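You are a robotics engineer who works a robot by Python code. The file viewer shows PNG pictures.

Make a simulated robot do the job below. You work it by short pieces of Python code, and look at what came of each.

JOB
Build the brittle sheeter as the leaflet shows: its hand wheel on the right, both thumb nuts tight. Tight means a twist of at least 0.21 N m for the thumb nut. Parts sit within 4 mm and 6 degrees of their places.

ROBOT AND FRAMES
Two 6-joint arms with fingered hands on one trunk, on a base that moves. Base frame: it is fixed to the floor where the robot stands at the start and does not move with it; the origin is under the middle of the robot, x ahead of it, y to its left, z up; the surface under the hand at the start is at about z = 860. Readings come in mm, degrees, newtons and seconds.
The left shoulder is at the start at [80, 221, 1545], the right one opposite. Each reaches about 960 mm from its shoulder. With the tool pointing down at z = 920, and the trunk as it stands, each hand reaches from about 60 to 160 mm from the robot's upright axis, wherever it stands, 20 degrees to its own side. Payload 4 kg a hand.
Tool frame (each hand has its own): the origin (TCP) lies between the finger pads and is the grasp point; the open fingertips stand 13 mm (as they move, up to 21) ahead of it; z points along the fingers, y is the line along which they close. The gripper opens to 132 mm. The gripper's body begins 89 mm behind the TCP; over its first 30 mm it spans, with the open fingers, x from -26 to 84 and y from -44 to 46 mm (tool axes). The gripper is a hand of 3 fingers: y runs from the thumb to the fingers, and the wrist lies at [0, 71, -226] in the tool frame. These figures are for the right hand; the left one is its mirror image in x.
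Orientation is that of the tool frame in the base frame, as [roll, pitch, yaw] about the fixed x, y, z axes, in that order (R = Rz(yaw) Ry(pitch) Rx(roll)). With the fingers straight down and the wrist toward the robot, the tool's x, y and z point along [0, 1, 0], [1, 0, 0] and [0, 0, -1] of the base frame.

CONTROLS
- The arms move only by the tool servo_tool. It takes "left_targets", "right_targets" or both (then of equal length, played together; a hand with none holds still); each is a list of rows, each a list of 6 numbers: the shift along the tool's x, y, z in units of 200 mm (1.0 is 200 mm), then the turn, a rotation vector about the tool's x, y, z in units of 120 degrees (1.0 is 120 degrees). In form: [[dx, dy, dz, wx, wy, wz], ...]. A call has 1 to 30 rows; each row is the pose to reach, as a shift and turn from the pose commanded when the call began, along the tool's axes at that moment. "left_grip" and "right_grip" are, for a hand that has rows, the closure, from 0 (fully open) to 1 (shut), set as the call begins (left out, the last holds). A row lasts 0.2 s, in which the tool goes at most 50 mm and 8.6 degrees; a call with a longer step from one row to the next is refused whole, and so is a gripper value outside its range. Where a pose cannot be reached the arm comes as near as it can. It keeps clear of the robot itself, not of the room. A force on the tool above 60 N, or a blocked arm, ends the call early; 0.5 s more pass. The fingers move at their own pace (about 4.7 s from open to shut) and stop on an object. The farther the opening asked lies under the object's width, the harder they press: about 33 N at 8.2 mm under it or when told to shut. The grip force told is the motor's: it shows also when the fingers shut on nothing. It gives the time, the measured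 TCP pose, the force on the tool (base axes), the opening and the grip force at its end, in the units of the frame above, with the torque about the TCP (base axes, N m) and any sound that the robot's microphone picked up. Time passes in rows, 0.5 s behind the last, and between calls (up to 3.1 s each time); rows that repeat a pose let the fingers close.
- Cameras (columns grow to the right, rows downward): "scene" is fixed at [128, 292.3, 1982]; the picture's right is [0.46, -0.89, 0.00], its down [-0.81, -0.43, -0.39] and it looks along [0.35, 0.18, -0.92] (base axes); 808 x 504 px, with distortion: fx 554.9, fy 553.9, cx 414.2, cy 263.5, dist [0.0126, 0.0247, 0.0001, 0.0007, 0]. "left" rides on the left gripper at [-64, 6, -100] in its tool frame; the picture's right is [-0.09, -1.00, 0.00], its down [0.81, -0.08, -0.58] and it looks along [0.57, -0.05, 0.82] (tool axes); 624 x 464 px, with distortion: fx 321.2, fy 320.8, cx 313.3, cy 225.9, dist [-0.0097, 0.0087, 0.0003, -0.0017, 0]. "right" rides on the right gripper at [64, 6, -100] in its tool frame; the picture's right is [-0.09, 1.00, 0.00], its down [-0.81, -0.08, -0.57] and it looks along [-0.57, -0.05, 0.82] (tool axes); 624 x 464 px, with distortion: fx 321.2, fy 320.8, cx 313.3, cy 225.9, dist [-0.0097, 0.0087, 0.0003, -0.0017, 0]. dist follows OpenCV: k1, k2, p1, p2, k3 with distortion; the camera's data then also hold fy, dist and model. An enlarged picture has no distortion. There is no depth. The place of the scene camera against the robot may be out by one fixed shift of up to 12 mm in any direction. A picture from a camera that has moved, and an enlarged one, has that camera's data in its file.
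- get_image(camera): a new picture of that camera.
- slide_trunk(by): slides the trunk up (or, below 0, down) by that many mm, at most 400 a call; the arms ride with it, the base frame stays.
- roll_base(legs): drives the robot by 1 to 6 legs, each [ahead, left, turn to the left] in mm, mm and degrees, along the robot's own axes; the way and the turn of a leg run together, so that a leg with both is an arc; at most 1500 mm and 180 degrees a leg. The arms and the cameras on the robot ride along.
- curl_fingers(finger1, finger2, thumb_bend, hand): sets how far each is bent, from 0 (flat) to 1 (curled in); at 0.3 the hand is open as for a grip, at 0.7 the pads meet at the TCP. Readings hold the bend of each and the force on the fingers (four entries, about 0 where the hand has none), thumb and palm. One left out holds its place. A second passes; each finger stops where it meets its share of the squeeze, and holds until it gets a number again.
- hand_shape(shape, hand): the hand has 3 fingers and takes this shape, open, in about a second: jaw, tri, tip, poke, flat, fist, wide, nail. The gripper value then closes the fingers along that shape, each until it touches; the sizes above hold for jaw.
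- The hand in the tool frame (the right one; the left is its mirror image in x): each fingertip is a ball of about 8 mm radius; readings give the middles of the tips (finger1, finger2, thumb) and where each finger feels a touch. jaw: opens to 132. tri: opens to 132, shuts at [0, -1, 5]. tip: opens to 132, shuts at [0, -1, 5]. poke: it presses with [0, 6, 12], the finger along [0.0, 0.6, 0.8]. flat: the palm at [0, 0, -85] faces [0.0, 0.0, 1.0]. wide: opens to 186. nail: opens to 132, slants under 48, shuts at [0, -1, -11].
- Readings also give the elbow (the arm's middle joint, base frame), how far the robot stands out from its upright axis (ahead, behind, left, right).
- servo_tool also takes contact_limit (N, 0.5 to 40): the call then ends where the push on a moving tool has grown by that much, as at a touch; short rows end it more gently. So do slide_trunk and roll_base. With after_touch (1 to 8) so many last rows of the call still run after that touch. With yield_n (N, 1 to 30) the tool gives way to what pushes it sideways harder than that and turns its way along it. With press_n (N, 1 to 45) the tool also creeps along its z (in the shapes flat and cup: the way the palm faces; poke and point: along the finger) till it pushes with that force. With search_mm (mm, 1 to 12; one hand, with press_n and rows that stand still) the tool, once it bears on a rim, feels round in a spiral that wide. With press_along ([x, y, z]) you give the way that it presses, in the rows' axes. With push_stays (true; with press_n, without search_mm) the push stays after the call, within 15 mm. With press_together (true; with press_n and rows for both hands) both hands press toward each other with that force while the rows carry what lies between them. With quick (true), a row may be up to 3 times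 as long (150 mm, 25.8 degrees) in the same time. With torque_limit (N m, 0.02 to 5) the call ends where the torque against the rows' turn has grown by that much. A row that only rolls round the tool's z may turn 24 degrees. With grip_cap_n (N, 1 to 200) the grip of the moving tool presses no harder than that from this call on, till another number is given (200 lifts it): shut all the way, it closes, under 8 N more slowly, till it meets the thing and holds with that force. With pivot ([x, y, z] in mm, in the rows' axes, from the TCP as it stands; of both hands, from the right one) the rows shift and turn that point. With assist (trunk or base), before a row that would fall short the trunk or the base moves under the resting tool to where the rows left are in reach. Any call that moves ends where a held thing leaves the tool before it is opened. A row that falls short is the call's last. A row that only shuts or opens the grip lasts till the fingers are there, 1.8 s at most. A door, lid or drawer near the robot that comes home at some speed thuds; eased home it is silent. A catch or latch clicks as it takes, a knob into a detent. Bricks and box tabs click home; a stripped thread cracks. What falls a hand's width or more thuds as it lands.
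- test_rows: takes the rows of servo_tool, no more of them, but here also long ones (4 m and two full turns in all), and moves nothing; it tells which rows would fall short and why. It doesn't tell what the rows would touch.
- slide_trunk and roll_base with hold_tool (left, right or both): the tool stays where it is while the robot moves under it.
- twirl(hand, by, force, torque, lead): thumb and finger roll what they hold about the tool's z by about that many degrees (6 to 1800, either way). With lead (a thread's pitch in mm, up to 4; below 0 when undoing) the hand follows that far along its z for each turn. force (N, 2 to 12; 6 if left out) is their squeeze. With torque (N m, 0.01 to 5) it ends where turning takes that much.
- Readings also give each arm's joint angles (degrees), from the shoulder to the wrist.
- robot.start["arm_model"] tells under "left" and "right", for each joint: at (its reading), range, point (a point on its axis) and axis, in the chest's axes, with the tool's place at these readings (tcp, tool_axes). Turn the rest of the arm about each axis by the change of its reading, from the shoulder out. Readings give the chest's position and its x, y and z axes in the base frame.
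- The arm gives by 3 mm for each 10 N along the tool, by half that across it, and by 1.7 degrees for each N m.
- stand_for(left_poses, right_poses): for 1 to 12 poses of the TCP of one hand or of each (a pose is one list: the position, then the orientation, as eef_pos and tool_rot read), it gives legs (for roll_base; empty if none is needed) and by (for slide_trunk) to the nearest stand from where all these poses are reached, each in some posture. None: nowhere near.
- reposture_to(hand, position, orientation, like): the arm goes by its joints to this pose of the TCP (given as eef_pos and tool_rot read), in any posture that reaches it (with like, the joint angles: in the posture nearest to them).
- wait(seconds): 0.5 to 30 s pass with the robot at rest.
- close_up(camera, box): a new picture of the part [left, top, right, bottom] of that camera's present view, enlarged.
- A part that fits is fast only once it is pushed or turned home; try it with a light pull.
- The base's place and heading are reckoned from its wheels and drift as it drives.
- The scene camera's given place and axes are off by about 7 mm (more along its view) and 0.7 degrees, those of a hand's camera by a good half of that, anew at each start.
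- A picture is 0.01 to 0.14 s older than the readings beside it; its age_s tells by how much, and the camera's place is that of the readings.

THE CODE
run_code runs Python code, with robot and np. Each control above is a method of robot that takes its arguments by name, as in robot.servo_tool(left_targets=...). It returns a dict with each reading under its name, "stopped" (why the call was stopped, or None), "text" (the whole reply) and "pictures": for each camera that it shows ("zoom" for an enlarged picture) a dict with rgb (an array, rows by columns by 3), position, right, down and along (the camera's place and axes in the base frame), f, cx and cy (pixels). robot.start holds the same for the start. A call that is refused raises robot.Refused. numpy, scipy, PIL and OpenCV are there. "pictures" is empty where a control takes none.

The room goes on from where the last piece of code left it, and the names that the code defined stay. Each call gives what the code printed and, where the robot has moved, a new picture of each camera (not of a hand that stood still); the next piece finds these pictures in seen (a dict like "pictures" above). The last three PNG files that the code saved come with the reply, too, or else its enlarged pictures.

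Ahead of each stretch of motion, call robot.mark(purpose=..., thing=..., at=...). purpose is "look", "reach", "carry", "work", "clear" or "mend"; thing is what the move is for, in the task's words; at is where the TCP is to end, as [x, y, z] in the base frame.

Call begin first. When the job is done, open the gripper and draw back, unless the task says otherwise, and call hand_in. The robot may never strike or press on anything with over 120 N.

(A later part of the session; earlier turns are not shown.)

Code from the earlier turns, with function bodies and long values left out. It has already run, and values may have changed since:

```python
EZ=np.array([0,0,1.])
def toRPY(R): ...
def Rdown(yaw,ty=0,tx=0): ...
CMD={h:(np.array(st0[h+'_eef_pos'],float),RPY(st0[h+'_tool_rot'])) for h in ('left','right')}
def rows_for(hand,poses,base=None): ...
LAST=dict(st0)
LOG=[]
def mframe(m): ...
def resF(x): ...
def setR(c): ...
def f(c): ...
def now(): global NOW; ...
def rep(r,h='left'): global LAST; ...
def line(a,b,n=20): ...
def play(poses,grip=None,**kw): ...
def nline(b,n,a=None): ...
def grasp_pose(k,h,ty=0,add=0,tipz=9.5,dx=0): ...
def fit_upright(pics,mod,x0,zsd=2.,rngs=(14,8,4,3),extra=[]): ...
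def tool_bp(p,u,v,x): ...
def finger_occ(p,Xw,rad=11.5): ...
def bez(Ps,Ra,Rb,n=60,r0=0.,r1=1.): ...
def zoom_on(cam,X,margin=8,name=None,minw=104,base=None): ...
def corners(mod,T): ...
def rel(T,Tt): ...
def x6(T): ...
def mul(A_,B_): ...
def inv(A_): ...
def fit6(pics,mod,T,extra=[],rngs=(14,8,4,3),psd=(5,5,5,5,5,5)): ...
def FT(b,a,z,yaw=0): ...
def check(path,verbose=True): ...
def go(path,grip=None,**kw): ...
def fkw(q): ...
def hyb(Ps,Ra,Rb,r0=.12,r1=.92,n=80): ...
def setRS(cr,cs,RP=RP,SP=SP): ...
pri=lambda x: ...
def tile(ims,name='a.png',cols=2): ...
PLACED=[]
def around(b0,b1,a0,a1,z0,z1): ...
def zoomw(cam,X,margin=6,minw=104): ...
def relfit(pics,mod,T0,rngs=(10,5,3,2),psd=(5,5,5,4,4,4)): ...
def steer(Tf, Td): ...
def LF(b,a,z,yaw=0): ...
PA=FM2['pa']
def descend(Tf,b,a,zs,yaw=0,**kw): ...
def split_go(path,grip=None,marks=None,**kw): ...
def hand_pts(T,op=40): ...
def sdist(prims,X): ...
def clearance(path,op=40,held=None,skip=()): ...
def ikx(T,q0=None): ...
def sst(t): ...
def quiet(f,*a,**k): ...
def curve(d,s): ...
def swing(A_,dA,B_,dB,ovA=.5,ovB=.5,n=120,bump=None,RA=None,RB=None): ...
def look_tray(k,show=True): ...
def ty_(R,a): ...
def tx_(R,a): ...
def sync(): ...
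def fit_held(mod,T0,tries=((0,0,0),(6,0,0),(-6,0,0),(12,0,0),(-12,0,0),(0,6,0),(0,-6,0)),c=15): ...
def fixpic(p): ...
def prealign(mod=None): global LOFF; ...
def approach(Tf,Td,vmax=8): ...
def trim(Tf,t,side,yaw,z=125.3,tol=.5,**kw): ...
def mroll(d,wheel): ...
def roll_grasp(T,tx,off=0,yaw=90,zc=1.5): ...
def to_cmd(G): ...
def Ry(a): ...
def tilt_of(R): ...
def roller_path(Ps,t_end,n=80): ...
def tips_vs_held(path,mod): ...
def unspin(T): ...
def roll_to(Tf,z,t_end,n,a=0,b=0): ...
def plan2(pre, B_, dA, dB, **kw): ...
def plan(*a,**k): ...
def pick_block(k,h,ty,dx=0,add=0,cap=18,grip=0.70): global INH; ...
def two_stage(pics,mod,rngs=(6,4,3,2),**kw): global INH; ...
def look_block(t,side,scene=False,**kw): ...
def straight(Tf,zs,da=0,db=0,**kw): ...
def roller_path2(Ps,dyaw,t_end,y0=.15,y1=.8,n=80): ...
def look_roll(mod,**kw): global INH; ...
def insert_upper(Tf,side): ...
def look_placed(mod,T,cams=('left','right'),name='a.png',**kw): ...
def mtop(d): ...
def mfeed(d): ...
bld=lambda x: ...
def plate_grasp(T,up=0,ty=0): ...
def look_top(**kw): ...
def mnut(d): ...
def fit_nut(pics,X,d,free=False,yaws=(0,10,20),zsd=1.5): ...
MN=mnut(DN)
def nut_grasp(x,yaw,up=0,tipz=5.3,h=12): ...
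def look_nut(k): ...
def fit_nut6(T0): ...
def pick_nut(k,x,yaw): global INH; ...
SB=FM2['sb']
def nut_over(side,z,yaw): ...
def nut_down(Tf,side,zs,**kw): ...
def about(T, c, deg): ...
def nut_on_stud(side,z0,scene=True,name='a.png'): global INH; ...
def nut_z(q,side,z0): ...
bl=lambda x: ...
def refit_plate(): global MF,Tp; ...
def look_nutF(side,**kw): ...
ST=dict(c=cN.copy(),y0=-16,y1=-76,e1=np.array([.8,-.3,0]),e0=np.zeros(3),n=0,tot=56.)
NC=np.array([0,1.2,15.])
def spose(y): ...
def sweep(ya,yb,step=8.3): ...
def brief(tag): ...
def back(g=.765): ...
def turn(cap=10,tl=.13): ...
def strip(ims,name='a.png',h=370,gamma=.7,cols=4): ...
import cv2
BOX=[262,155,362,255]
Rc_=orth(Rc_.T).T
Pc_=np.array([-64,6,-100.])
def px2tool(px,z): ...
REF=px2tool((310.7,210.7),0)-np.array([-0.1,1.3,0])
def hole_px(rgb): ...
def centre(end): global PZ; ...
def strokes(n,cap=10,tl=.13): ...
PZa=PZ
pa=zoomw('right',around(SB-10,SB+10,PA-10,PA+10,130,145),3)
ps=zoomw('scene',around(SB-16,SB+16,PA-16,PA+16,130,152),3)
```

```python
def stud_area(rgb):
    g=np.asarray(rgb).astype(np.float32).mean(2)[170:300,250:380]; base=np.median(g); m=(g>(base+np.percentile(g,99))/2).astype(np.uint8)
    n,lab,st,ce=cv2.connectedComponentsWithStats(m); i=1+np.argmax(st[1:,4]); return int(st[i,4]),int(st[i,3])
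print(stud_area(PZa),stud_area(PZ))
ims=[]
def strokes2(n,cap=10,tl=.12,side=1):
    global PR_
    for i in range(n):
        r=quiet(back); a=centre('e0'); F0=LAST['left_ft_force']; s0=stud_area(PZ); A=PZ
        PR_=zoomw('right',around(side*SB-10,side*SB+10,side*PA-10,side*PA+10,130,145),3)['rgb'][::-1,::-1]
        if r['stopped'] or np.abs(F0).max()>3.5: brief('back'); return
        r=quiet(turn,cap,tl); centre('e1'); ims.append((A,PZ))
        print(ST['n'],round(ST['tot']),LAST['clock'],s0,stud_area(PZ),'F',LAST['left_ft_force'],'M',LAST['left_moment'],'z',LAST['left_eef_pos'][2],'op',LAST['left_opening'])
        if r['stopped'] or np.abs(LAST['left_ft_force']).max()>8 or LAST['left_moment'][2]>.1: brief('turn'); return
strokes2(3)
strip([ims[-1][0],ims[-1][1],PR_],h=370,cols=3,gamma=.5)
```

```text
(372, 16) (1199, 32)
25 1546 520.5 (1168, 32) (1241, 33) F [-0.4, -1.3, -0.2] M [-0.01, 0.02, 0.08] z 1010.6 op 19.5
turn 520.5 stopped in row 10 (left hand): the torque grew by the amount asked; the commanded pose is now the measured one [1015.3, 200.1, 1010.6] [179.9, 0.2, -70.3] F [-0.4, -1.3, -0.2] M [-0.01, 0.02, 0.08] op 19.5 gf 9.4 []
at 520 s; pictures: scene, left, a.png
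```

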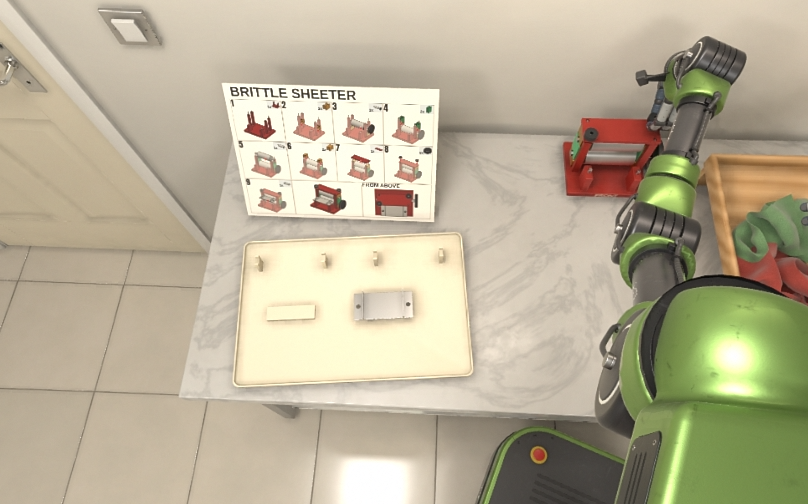

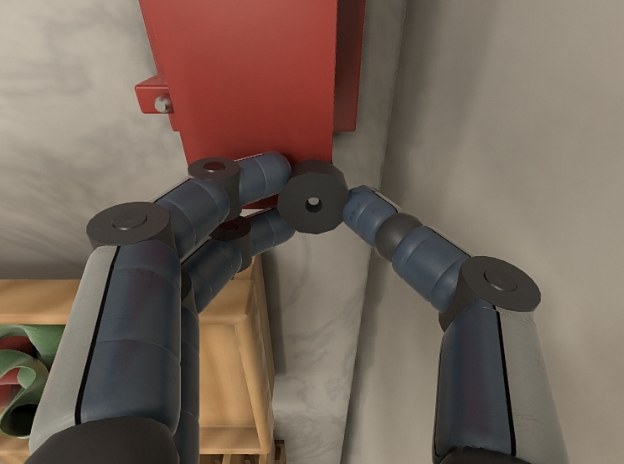

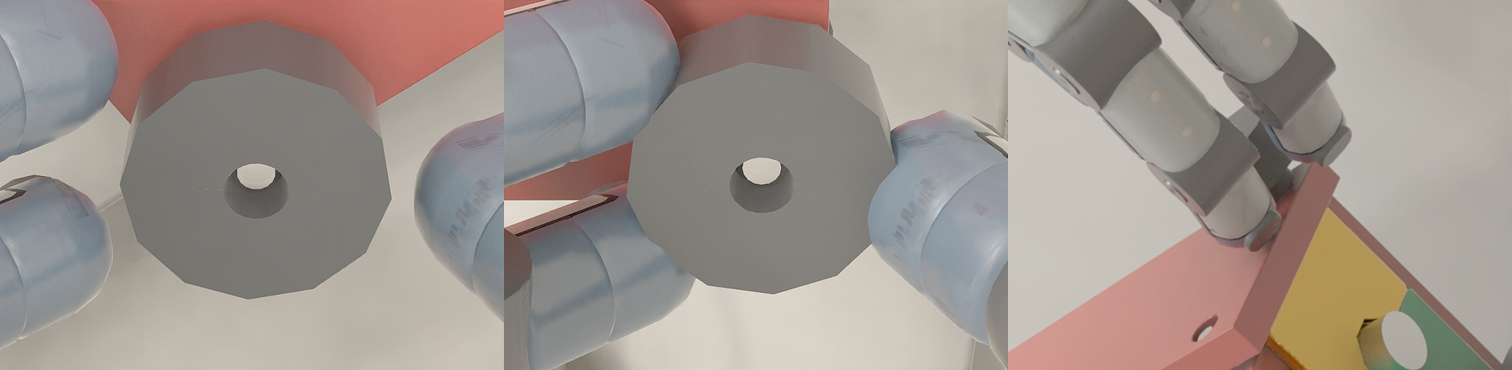

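```python
def nut_yaw_img(rgb):
    # yaw of the 12-sided top in the tool, from the lower half of its outline
    g=cv2.GaussianBlur(np.asarray(rgb).astype(np.float32),(0,0),1.2); h,w=g.shape[:2]; k=h/100
    from scipy.ndimage import map_coordinates as mc
    from scipy.optimize import minimize
    G=np.hypot(*[np.abs(cv2.Sobel(g,cv2.CV_32F,a,b)).sum(2) for a,b in ((1,0),(0,1))]); G=np.minimum(G,150); Gs=cv2.GaussianBlur(G,(0,0),1.0)
    def pts(x):
        an=np.radians(x[3]+np.arange(13)*30); V=np.c_[x[0]+13.1*np.cos(an),x[1]+13.1*np.sin(an),np.full(13,x[2])]
        X=np.vstack([V[i]+(V[i+1]-V[i])*np.linspace(0,1,10)[:,None] for i in range(12)]); c=(X-Pc_)@Rc_.T
        return ((313.3+321.2*c[:,0]/c[:,2]+.5-312)*k+w/2-.5),((225.9+320.8*c[:,1]/c[:,2]+.5-205)*k+h/2-.5)
    sc=lambda x,I=Gs:-mc(I,pts(x)[::-1],order=1).mean(); G3=cv2.GaussianBlur(G,(0,0),3)
    c0=sorted([(sc(x,G3),x) for x in [(a+.64*z,b,z,y) for a in np.arange(-4,3,.7) for b in np.arange(-1,4,.7) for z in (-2,1,4,7) for y in (0,15)]])[:3]
    best=min((minimize(sc,np.r_[x[:3],y],method='Nelder-Mead',options=dict(initial_simplex=np.r_[x[:3],y]+np.vstack([np.zeros(4),[[.3,0,0,0],[0,.3,0,0],[.64,0,1,0],[0,0,0,4]]]))) for _,x in c0 for y in (0,7.5,15,22.5)),key=lambda r:r.fun)
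    x=best.x; return np.round([x[0],x[1],x[2],x[3]%30,-best.fun],1).tolist()
print(nut_yaw_img(ims[-1][0]),nut_yaw_img(ims[-1][1]))
def nutpic():
    global PZ
    PZ=robot.close_up(camera='left',box=BOX)['pictures']['zoom']['rgb']; x=nut_yaw_img(PZ); print('nut in tool',x,'world angle mod 30:',round((LAST['left_tool_rot'][2]-x[3])%30,1)); return PZ
nutpic()
y=toRPY(CMD['left'][1])[2]; quiet(play,[CMD['left']]*2+sweep(y,-24),.765); brief('back'); A=nutpic()
quiet(play,[CMD['left']]*4+[spose(-24-2*k) for k in range(1,27)],1.,grip_cap_n=30,torque_limit=.27); brief('tighten'); B_=nutpic()
print(LAST['left_touch'],LAST['left_finger forces'])
strip([A,B_,zoomw('right',around(SB-10,SB+10,PA-10,PA+10,130,145),3)['rgb'][::-1,::-1]],h=370,cols=3,gamma=.5)
```

```text
[-3.9, 0.9, -2.4, 28.1, 119.6] [-4.7, 0.8, -2.5, 19.2, 90.5]
nut in tool [-4.7, 0.8, -2.5, 19.2, 90.4] world angle mod 30: 0.5
back 523.6 None [1015.7, 205.4, 1011.5] [-179.9, 0.0, -24.2] F [-0.5, 0.1, -0.3] M [0.03, 0.03, -0.02] op 31.0 gf 0.1 []
nut in tool [-2.6, 2.5, -1.0, 4.3, 119.8] world angle mod 30: 1.5
tighten 531.7 None [1016.7, 202.4, 1010.7] [179.9, 0.1, -75.5] F [-0.5, -4.0, 0.4] M [-0.01, 0.05, 0.21] op 19.7 gf 30.6 []
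nut in tool [-3.0, 2.5, -1.7, 26.5, 77.2] world angle mod 30: 18.0
[[-8.0, 13.7, 5.1], [8.2, 12.2, 5.6], [0.1, -10.3, 3.3]] [13.0, 19.9, 0.1, 0.1, 26.0, 0.0]
at 532 s; pictures: scene, left, a.png
```

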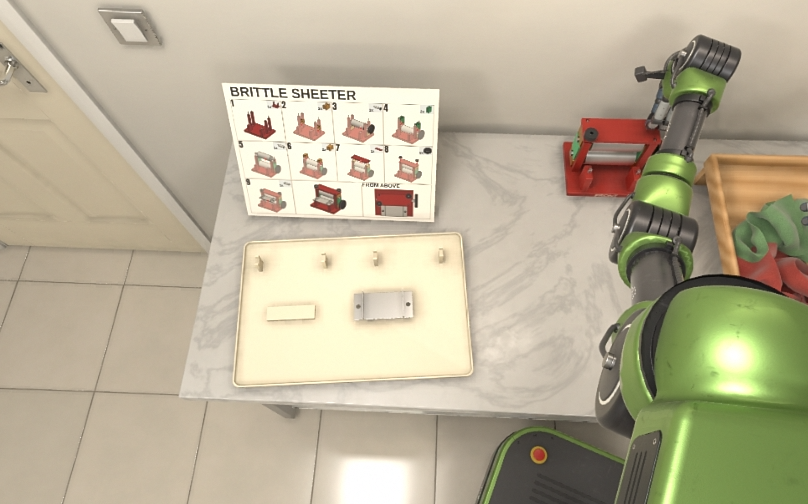

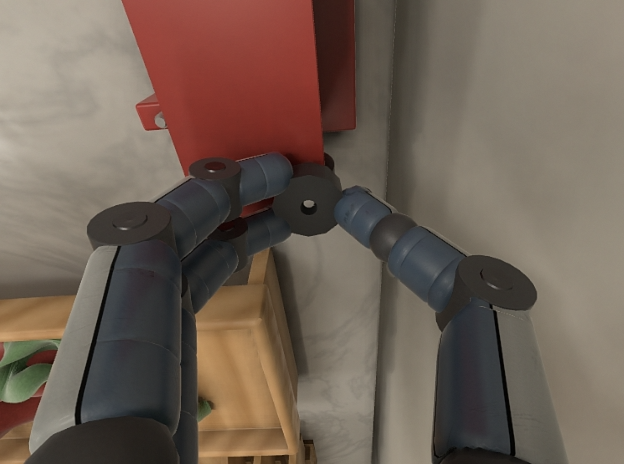

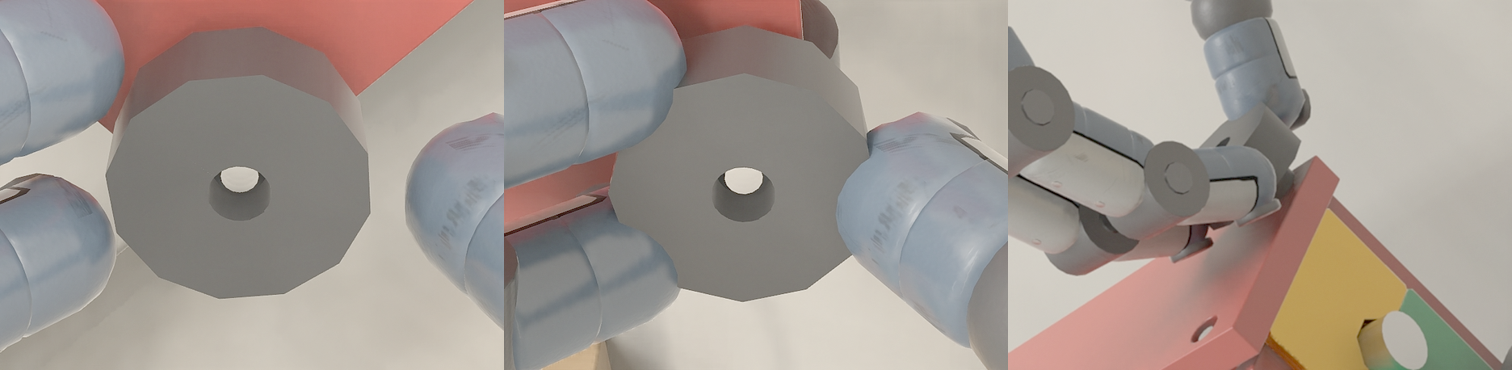

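```python
print(stud_area(A),stud_area(B_))
def tighten(yb,cap=33,tl=.28,yend=None,step=2.):
    global A,B_
    yend=yend or ST['y1']
    y=toRPY(CMD['left'][1])[2]; quiet(play,[CMD['left']]*3+sweep(y,yb),.765); brief('back'); A=nutpic()
    quiet(play,[CMD['left']]*4+[spose(v) for v in np.arange(yb-step,yend-.1,-step)],1.,grip_cap_n=cap,torque_limit=tl); brief('tighten'); B_=nutpic()
    print(LAST['left_touch'],LAST['left_finger forces'],stud_area(A),stud_area(B_))
tighten(-32)
strip([A,B_,zoomw('right',around(SB-10,SB+10,PA-10,PA+10,130,145),3)['rgb'][::-1,::-1]],h=370,cols=3,gamma=.5)
```

```text
(1155, 32) (1211, 33)
back 535.5 None [1016.5, 204.2, 1011.3] [-179.8, 0.1, -32.2] F [0.3, -0.3, -0.7] M [-0.01, -0.04, -0.01] op 31.8 gf 0.1 []
nut in tool [-3.6, 2.9, -1.5, 6.9, 116.7] world angle mod 30: 20.9
tighten 542.5 stopped in row 25 (left hand): the torque grew by the amount asked; the commanded pose is now the measured one [1017.2, 201.2, 1012.0] [179.8, -0.1, -67.9] F [3.7, -0.1, -0.1] M [0.0, -0.02, 0.16] op 20.5 gf 32.7 []
nut in tool [-3.9, 3.4, -2.4, 3.7, 75.9] world angle mod 30: 18.4
[[-8.5, 14.6, 3.8], [8.1, 13.5, 3.4], [0.3, -8.9, 3.7]] [13.4, 18.9, 0.1, 0.1, 31.1, 0.1] (1221, 33) (1256, 33)
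at 542 s; pictures: scene, left, a.png
```

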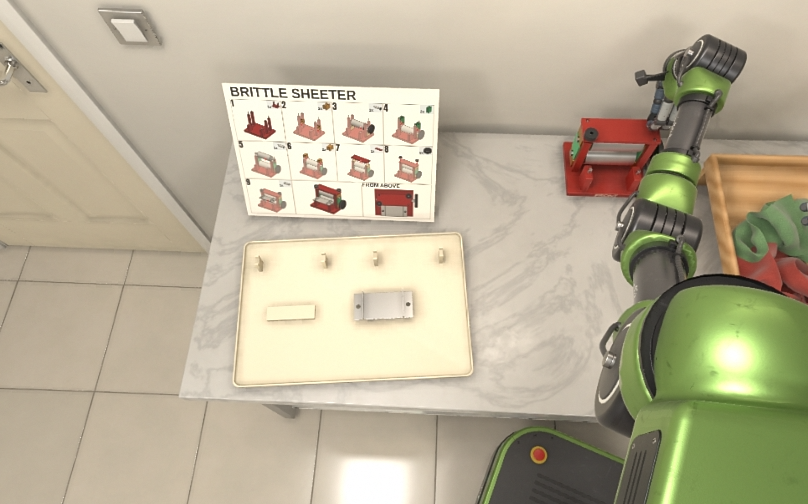

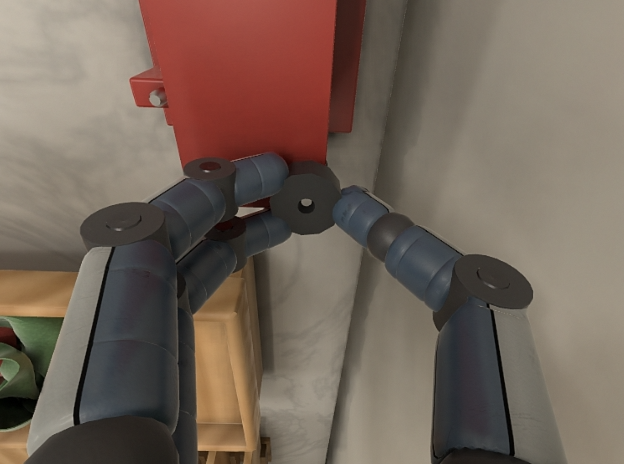

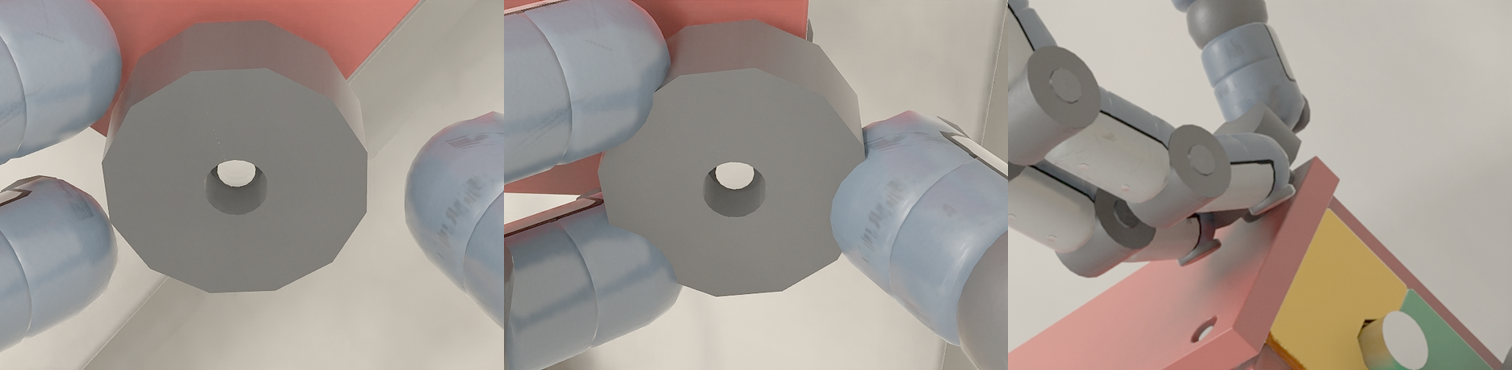

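```python
y=toRPY(CMD['left'][1])[2]; a=CMD['left']
quiet(play,[about(a,NC,d) for d in (2,4,6,8,9.5)],torque_limit=.25); brief('tighten'); B_=nutpic()
Ms=[LAST['left_moment'][2]]
for i in range(3):
    r=robot.wait(seconds=.5); Ms.append(r['left_moment'][2])
print(Ms, r['left_mean force'])
```

```text
tighten 544.5 None [1018.9, 200.9, 1011.1] [179.9, 0.1, -77.0] F [1.3, -2.1, 0.0] M [0.01, -0.01, 0.36] op 20.3 gf 33.1 []
nut in tool [-4.0, 3.5, -2.5, 1.4, 74.1] world angle mod 30: 11.6
[0.36, 0.36, 0.32, 0.33] [3.02, -1.26, 0.15]
at 546 s; pictures: scene, left, 1152_zoom.png
```

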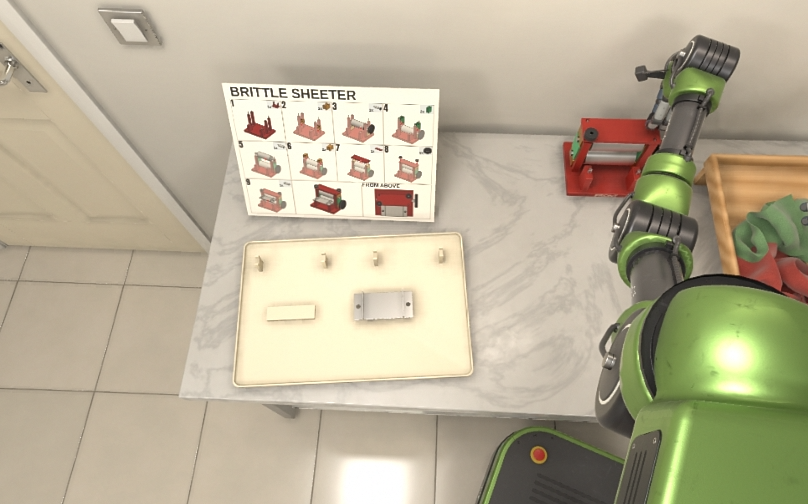

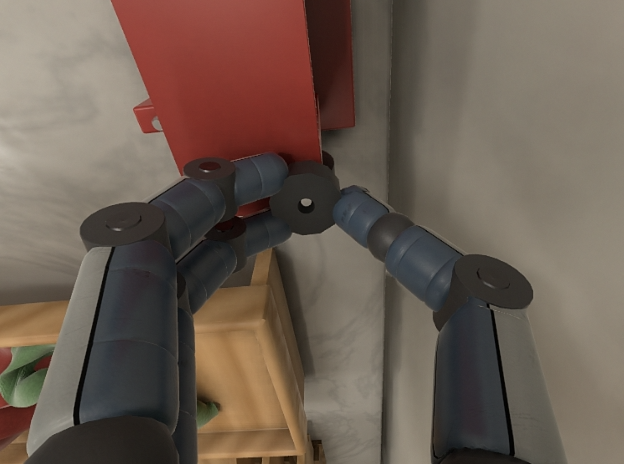

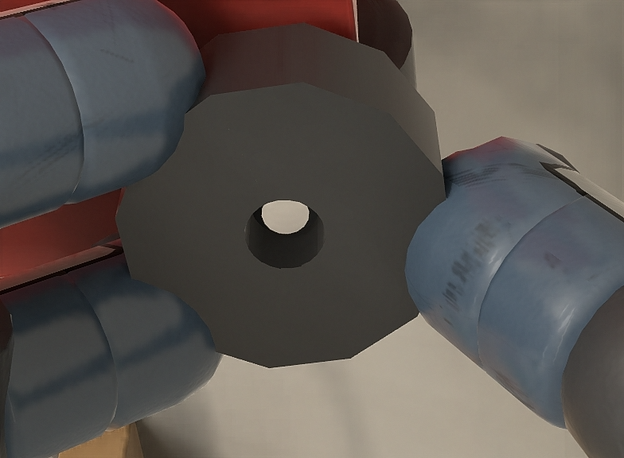

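```python
print([l for L in LOG[-8:] for l in L['text'].split('\n') if 'sound' in l.lower() or 'crack' in l.lower()])
ST2=dict(ST); c2=ST['c']+(ST['e0']+ST['e1'])/2; print(c2,FT(SB,PA,137)[0],ST['e0'],ST['e1'])
c1=FT(-SB,-PA,137)[0]+(c2-FT(SB,PA,137)[0]); c1[2]=1012.5-15; print(c1)
ST=dict(c=c1,y0=28,y1=-64,e0=np.zeros(3),e1=np.zeros(3),n=0,tot=636.,ztop=1012.4,zc0=1012.8,zmin=1012.)
PLACED+= [(MN,LF(SB,PA,134.3)),(MN,LF(-SB,-PA,137.))]
a=CMD['left']; b=spose(28); ya=toRPY(a[1])[2]
n=20; path=[]
for k in range(1,n+1):
    s=k/n; s=s*s*(3-2*s)*.5+.5*s
    P=(1-s)**3*a[0]+3*(1-s)**2*s*(a[0]+60*EZ)+3*(1-s)*s*s*(b[0]+60*EZ)+s**3*b[0]
    w=np.clip((s-.08)/.84,0,1); w=w*w*(3-2*w); P[:2]=a[0][:2]+(b[0]-a[0])[:2]*w
    t=k/n; t=t*t*(3-2*t); path.append((P,Rdown(ya+(28-ya)*t)))
path=[a]*3+path
clearance(path,36); print(check(path))
print(robot.test_rows(left_targets=rows_for('left',[b]+sweep(28,-64)))['text'][:200])
```

```text
[]
[1015.4  201.6  997. ] [1014.   203.8  996.2] [-1.4  0.7 -0. ] [-0.2 -0.6  0. ]
[918.7 305.9 997.5]
clearance {'wall': (22.0, 5), 'frame': (3.7, 0), 'placed5': (15.4, 0), 'placed6': (11.8, 0), 'placed9': (2.2, 0), 'placed8': (2.1, 22), 'placed10': (2.1, 21), 'placed7': (17.4, 22)}
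23 rows; margin 0.9 at 0 [   0.8   45.4    0.    53.5   -5.7  -59.6 -171.1] | every row is in reach
True
every row is in reach
left fingertips at the last pose, as now bent (base frame): [[898.0, 310.0, 1008.0], [911.0, 289.0, 1008.0], [934.0, 313.0, 1009.0]]
at 546 s; pictures: scene
```

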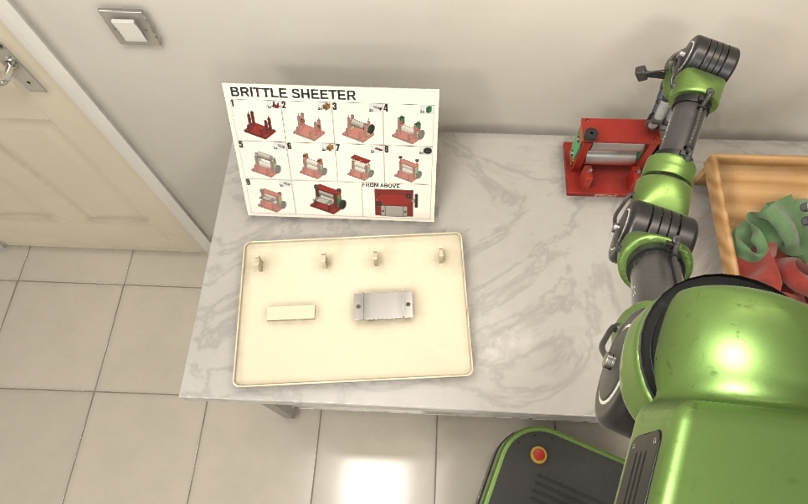

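```python
PLACED.pop()
sh=np.array([-.9,.9,0]); ST['c']=c1+sh
path=[(P+sh*np.clip((i-3)/14,0,1),R) for i,(P,R) in enumerate(path)]
robot.mark(purpose='reach',thing='first thumb nut',at=[float(v) for v in path[-1][0]])
play(path,.72); A=nutpic(); print(stud_area(A)); print(centre('e0'))
strip([A,zoomw('right',around(SB-10,SB+10,PA-10,PA+10,130,145),3)['rgb'][::-1,::-1],zoomw('right',around(-SB-10,-SB+10,-PA-10,-PA+10,130,145),3)['rgb'][::-1,::-1]],h=370,cols=3,gamma=.5)
```

```text
t=551.9 stop=None P=[ 917.3  308.8 1012.4] rpy=[179.7  -0.1  27.7] dP=[ 0.1  0.9 -0.1] dR=[-0.16, -0.24, -0.26] F=[-1.4, 0.0, -0.4] M=[0.02, 0.03, 0.02] open=37.1 gf=0.1 q=[5.8, 45.9, 0.0, 53.0, -39.9, -108.0, -81.6] chz=1460.2
nut in tool [-4.1, 0.9, -2.9, 26.9, 91.4] world angle mod 30: 0.9
(194, 15)
([-0.8, -0.7], 0.89)
at 552 s; pictures: scene, left, a.png
```

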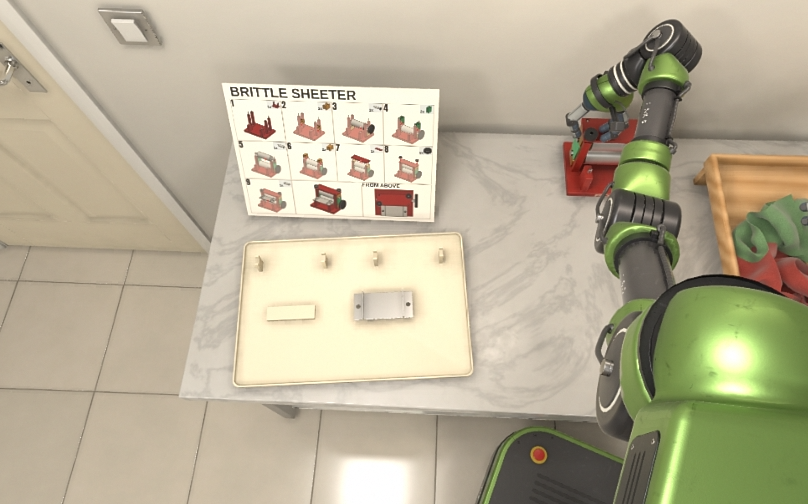

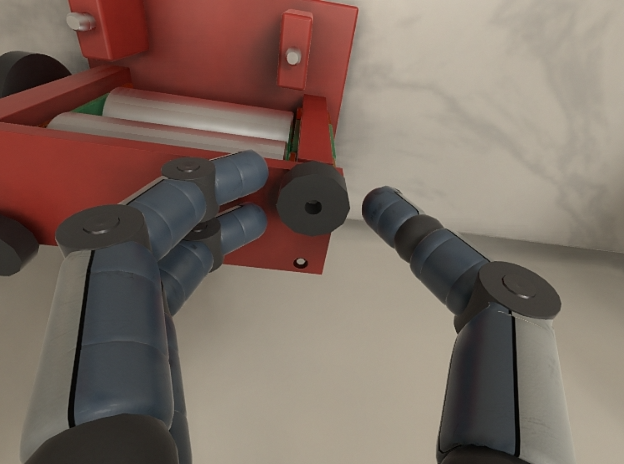

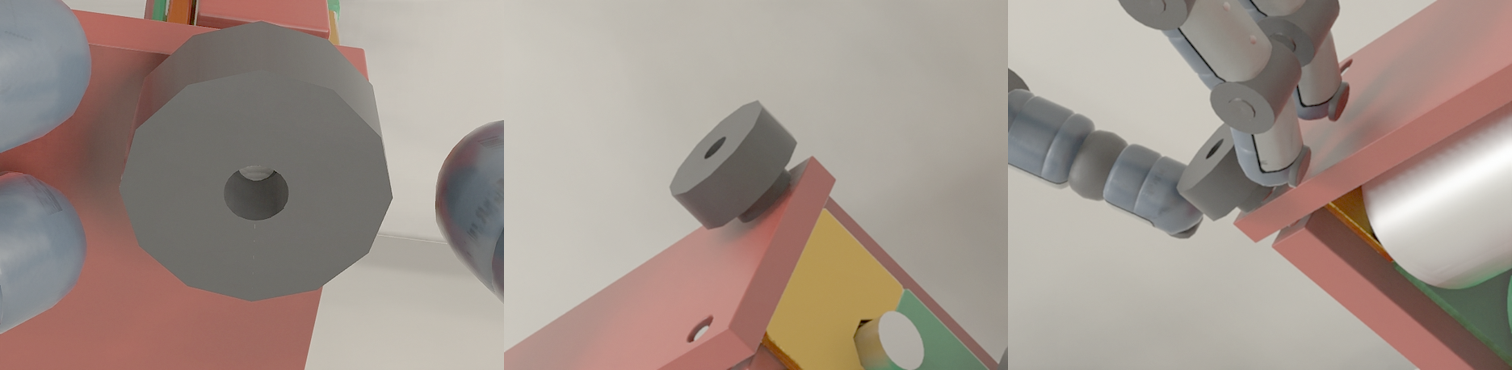

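```python
robot.mark(purpose='work',thing='first thumb nut',at=[float(v) for v in spose(-64)[0]])
def turn(cap=10,tl=.12,nw=2):
    r=quiet(play,[CMD['left']]*nw+sweep(ST['y0'],ST['y1']),1.,grip_cap_n=cap,torque_limit=tl); brief('turn'); ST['n']+=1; ST['tot']+=ST['y0']-LAST['left_tool_rot'][2]; return r
ST['c'][2]=1011.8-15
r=turn(nw=3); print(centre('e1'),stud_area(PZ),nut_yaw_img(PZ))
ST.update(zc0=1012.6,zmin=1011.2)
if not r['stopped']: strokes(4)
print(stud_area(PZ),nut_yaw_img(PZ))
strip([PZ,zoomw('right',around(-SB-10,-SB+10,-PA-10,-PA+10,130,145),3)['rgb'][::-1,::-1]],h=460,cols=2,gamma=.5)
```

```text
turn 556.4 None [919.2, 306.5, 1011.9] [-179.7, 0.1, -64.3] F [-1.4, -3.0, 0.0] M [-0.02, 0.1, 0.04] op 18.8 gf 9.8 []
([-0.3, 1.0], 0.76) (402, 17) [-4.4, 2.3, -3.6, 24.0, 82.8]
2 821 565.5 ([-1.2, -0.8], 0.85) ([-0.8, 0.2], 0.7) F [-1.4, -5.1, 0.1] M [-0.06, 0.02, 0.02] z 1009.5 op 20.9
3 913 574.7 ([-0.5, -0.0], 0.8) ([0.2, 1.0], 0.65) F [-2.3, -3.2, 0.1] M [-0.03, 0.02, 0.09] z 1010.6 op 18.9
4 1006 584.0 ([-0.2, -0.1], 0.75) ([0.4, 0.5], 0.6) F [-3.0, -3.7, -0.7] M [0.0, 0.06, 0.05] z 1010.2 op 18.6
5 1098 592.8 ([0.2, 0.2], 0.67) ([0.5, 0.9], 0.55) F [-1.5, -4.0, 0.4] M [-0.06, 0.05, 0.06] z 1010.2 op 19.8
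(841, 25) [-4.0, 2.2, -2.9, 23.7, 83.9]
at 593 s; pictures: scene, left, a.png
```

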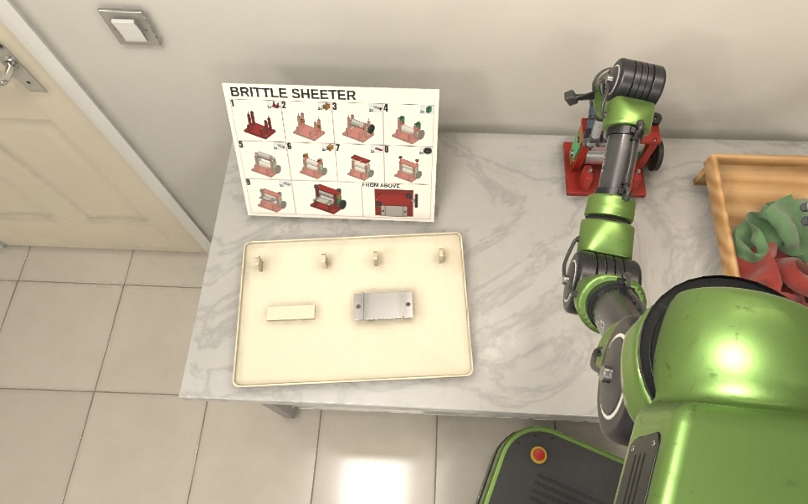

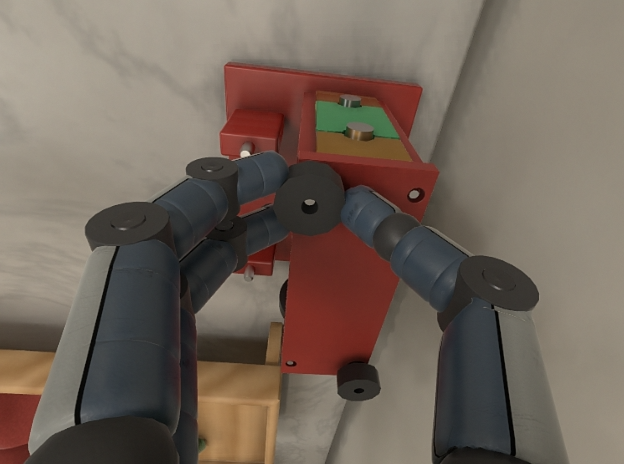

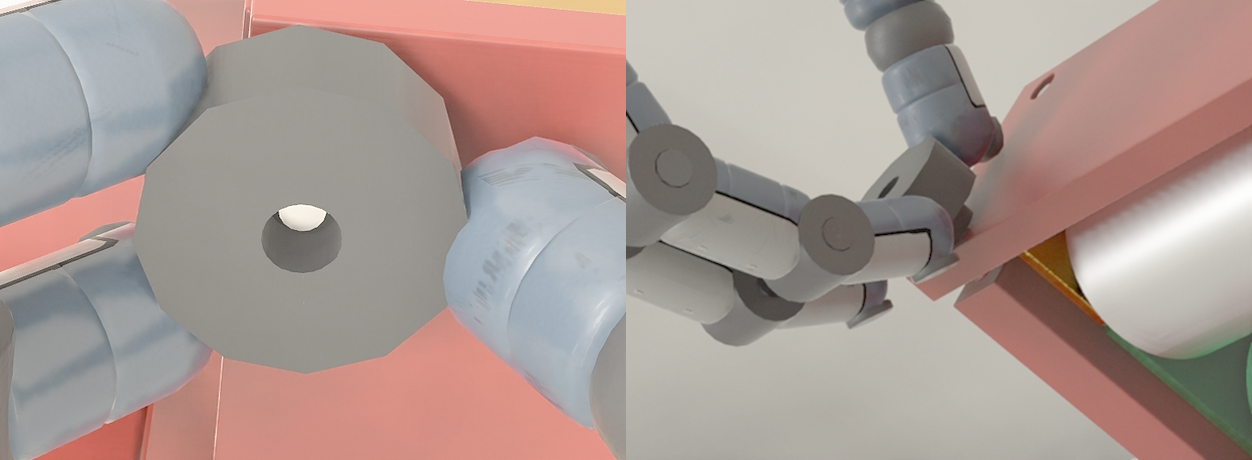

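```python
ST['c'][2]=1011.8-15; ST['e1']=ST['e1']+Rdown(-64)@[-.5,.7,0]
strokes2(6,side=-1,tl=.13)
strip([ims[-1][0],ims[-1][1],zoomw('right',around(-SB-10,-SB+10,-PA-10,-PA+10,130,145),3)['rgb'][::-1,::-1]],h=370,cols=3,gamma=.5)
print(nut_yaw_img(ims[-1][0]),nut_yaw_img(ims[-1][1]))
```

```text
6 1191 601.9 (896, 26) (983, 28) F [-0.4, -3.7, -0.4] M [-0.02, -0.01, 0.04] z 1011.6 op 18.7
7 1283 610.2 (966, 27) (1060, 29) F [0.1, -4.2, 0.4] M [-0.01, 0.05, 0.06] z 1010.3 op 20.1
8 1376 619.1 (1031, 28) (1120, 30) F [0.3, -3.1, -0.6] M [-0.06, 0.06, 0.08] z 1011.3 op 18.9
9 1428 628.0 (1091, 30) (1159, 32) F [-0.8, -1.4, -0.4] M [-0.04, 0.0, 0.05] z 1011.8 op 17.9
turn 628.0 stopped in row 10 (left hand): the torque grew by the amount asked; the commanded pose is now the measured one [917.4, 306.8, 1011.8] [-179.9, 0.0, -24.6] F [-0.8, -1.4, -0.4] M [-0.04, 0.0, 0.05] op 17.9 gf 10.4 []
[-3.3, 1.0, -1.0, 19.3, 90.8] [-3.7, 1.0, -1.4, 9.9, 90.1]
at 628 s; pictures: scene, left, a.png
```

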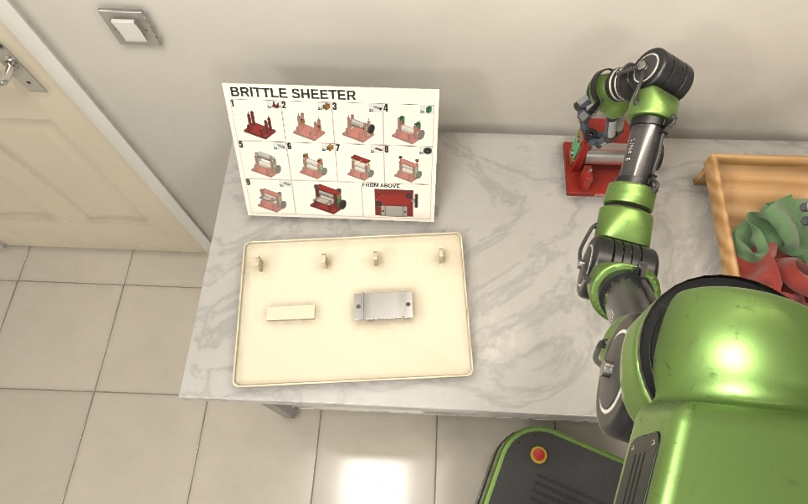

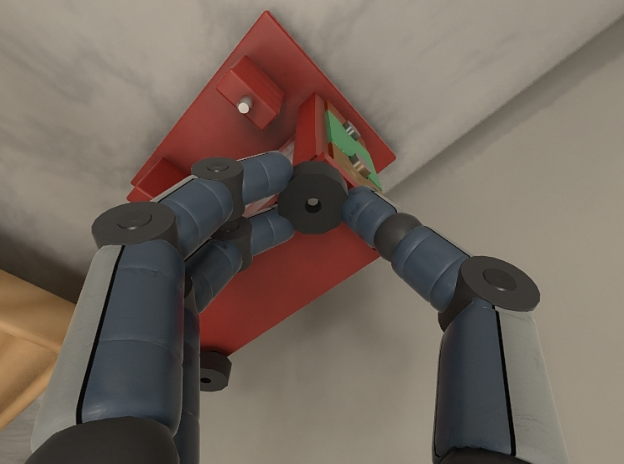

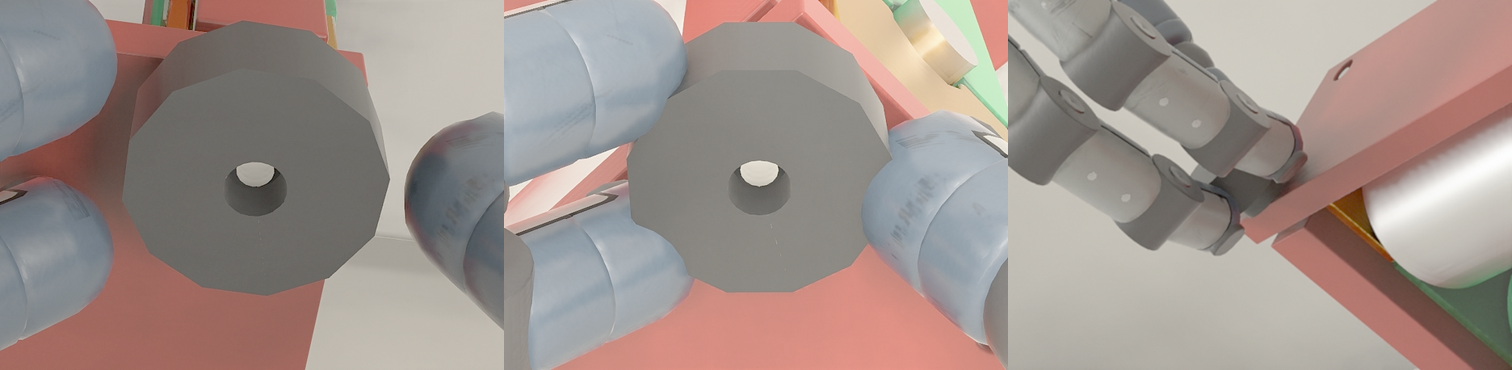

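```python
A=nutpic(); y=toRPY(CMD['left'][1])[2]
quiet(play,[CMD['left']]*2+[spose(v) for v in np.linspace(y-2,-65,20)],1.,grip_cap_n=33,torque_limit=.25); brief('tighten'); B_=nutpic()
print(LAST['left_touch'],LAST['left_finger forces'],stud_area(A),stud_area(B_))
strip([A,B_,zoomw('right',around(-SB-10,-SB+10,-PA-10,-PA+10,130,145),3)['rgb'][::-1,::-1]],h=370,cols=3,gamma=.5)
```

```text
nut in tool [-3.7, 1.0, -1.4, 9.9, 86.5] world angle mod 30: 25.5
tighten 632.7 None [917.6, 307.5, 1010.3] [179.8, -0.3, -64.2] F [-2.4, -4.2, 0.3] M [-0.06, 0.07, 0.16] op 18.8 gf 32.7 []
nut in tool [-3.7, 1.4, -2.1, 7.3, 65.5] world angle mod 30: 18.5
[[-7.6, 13.5, 4.6], [8.3, 10.1, 4.2], [0.0, -11.5, 2.8]] [18.0, 23.1, 0.0, 0.0, 30.6, 0.0] (1158, 32) (1182, 32)
at 633 s; pictures: scene, left, a.png
```

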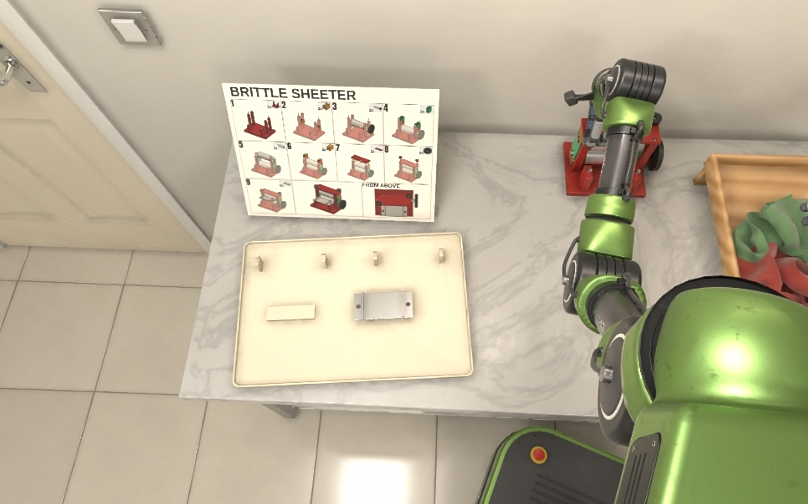

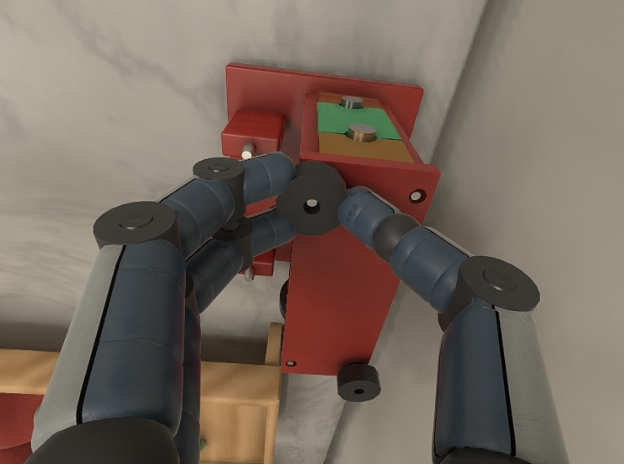

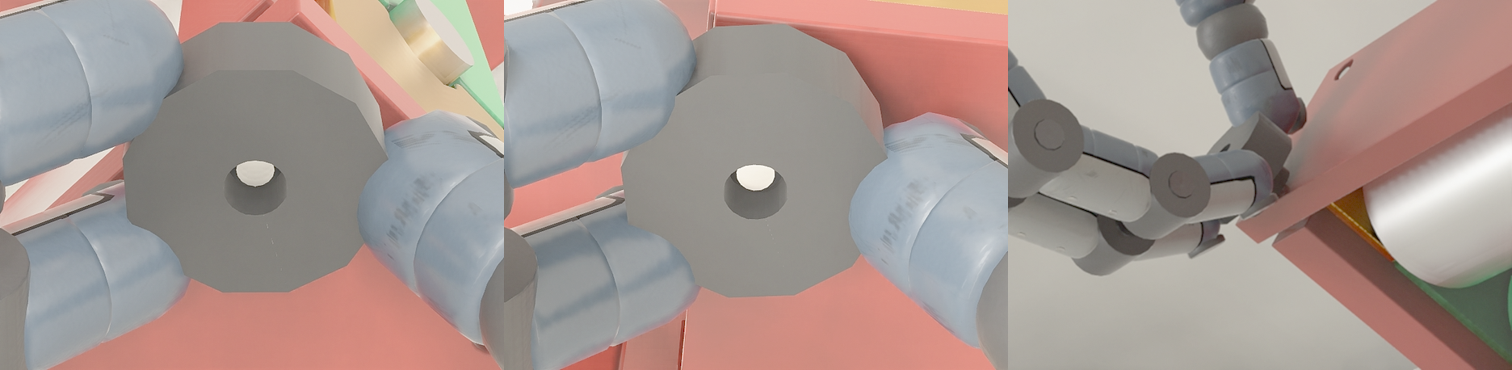

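```python
tighten(0,tl=.30,step=2.5,yend=-64)
strip([A,B_,zoomw('right',around(-SB-10,-SB+10,-PA-10,-PA+10,130,145),3)['rgb'][::-1,::-1]],h=370,cols=3,gamma=.5)
```

```text
back 637.3 None [916.0, 308.4, 1009.7] [180.0, -0.1, 0.2] F [0.1, -0.4, 0.4] M [0.02, -0.01, -0.01] op 31.4 gf 0.0 []
nut in tool [-2.9, 1.4, -2.8, 10.8, 100.3] world angle mod 30: 19.4
tighten 645.4 stopped in row 29 (left hand): the torque grew by the amount asked; the commanded pose is now the measured one [919.1, 307.3, 1009.1] [-179.9, 0.0, -59.2] F [0.2, -1.9, 0.2] M [-0.02, 0.04, 0.19] op 18.5 gf 33.2 []
nut in tool [-4.2, 1.9, -3.7, 22.9, 72.8] world angle mod 30: 7.9
[[-8.2, 13.3, 4.9], [8.6, 9.9, 4.2], [0.2, -10.6, 3.1]] [20.8, 21.9, 0.1, 0.0, 30.8, 0.0] (1142, 31) (1228, 32)
at 645 s; pictures: scene, left, a.png
```

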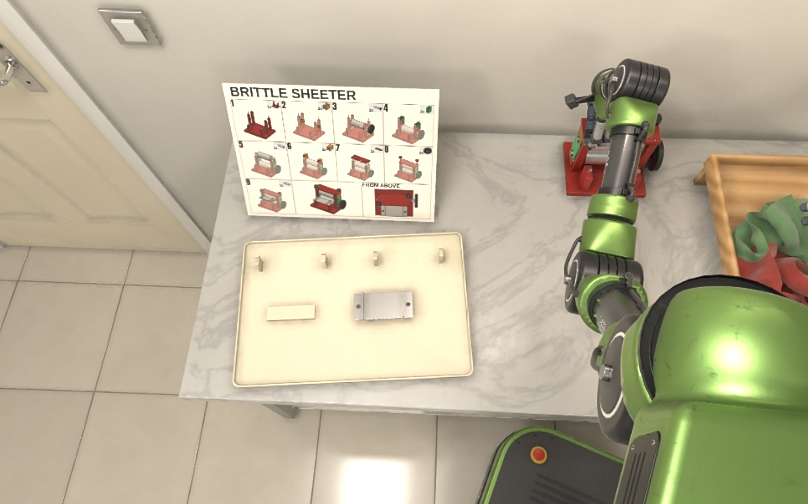

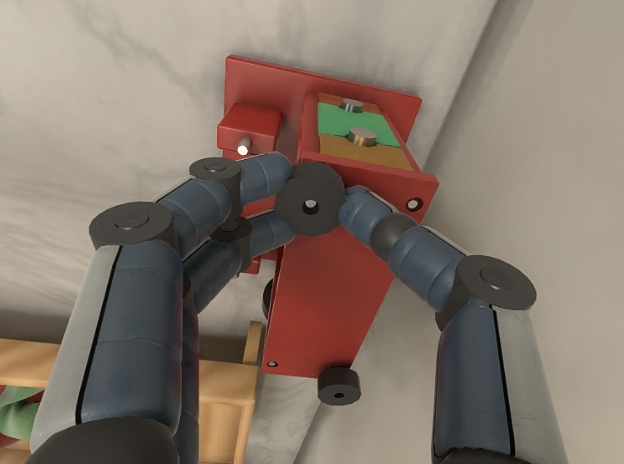

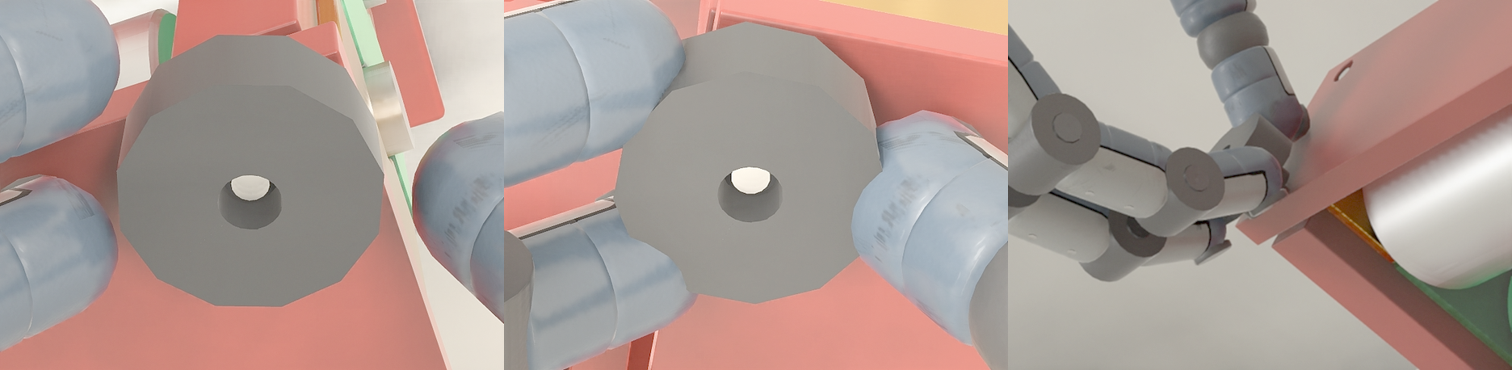

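```python
a=CMD['left']; a=(a[0]+.5*EZ,a[1])
quiet(play,[about(a,NC,d) for d in (2,4,6,7)],torque_limit=.2); brief('tighten'); B_=nutpic()
Ms=[LAST['left_moment'][2]]
for i in range(2):
    r=robot.wait(seconds=.5); Ms.append(r['left_moment'][2])
print(Ms, r['left_mean force'],r['left_touch'],r['left_finger forces'])
print([l for L in LOG[-8:] for l in L['text'].split('\n') if 'sound' in l.lower() or 'crack' in l.lower()])
strip([B_,zoomw('right',around(-SB-10,-SB+10,-PA-10,-PA+10,130,145),3)['rgb'][::-1,::-1]],h=520,cols=2,gamma=.5)
```

```text
tighten 646.5 stopped in row 4 (left hand): the torque grew by the amount asked; the commanded pose is now the measured one [919.4, 306.8, 1009.1] [179.9, 0.0, -63.1] F [2.0, -2.3, -1.1] M [-0.01, 0.02, 0.32] op 18.6 gf 32.9 []
nut in tool [-4.6, 2.1, -3.6, 18.1, 67.0] world angle mod 30: 8.8
[0.32, 0.3, 0.29] [0.37, -3.0, 0.3] [[-8.6, 13.8, 5.5], [7.9, 10.1, 3.6], [0.0, -11.0, 2.7]] [20.2, 23.3, 0.1, 0.0, 31.0, 0.1]
[]
at 648 s; pictures: scene, left, a.png
```

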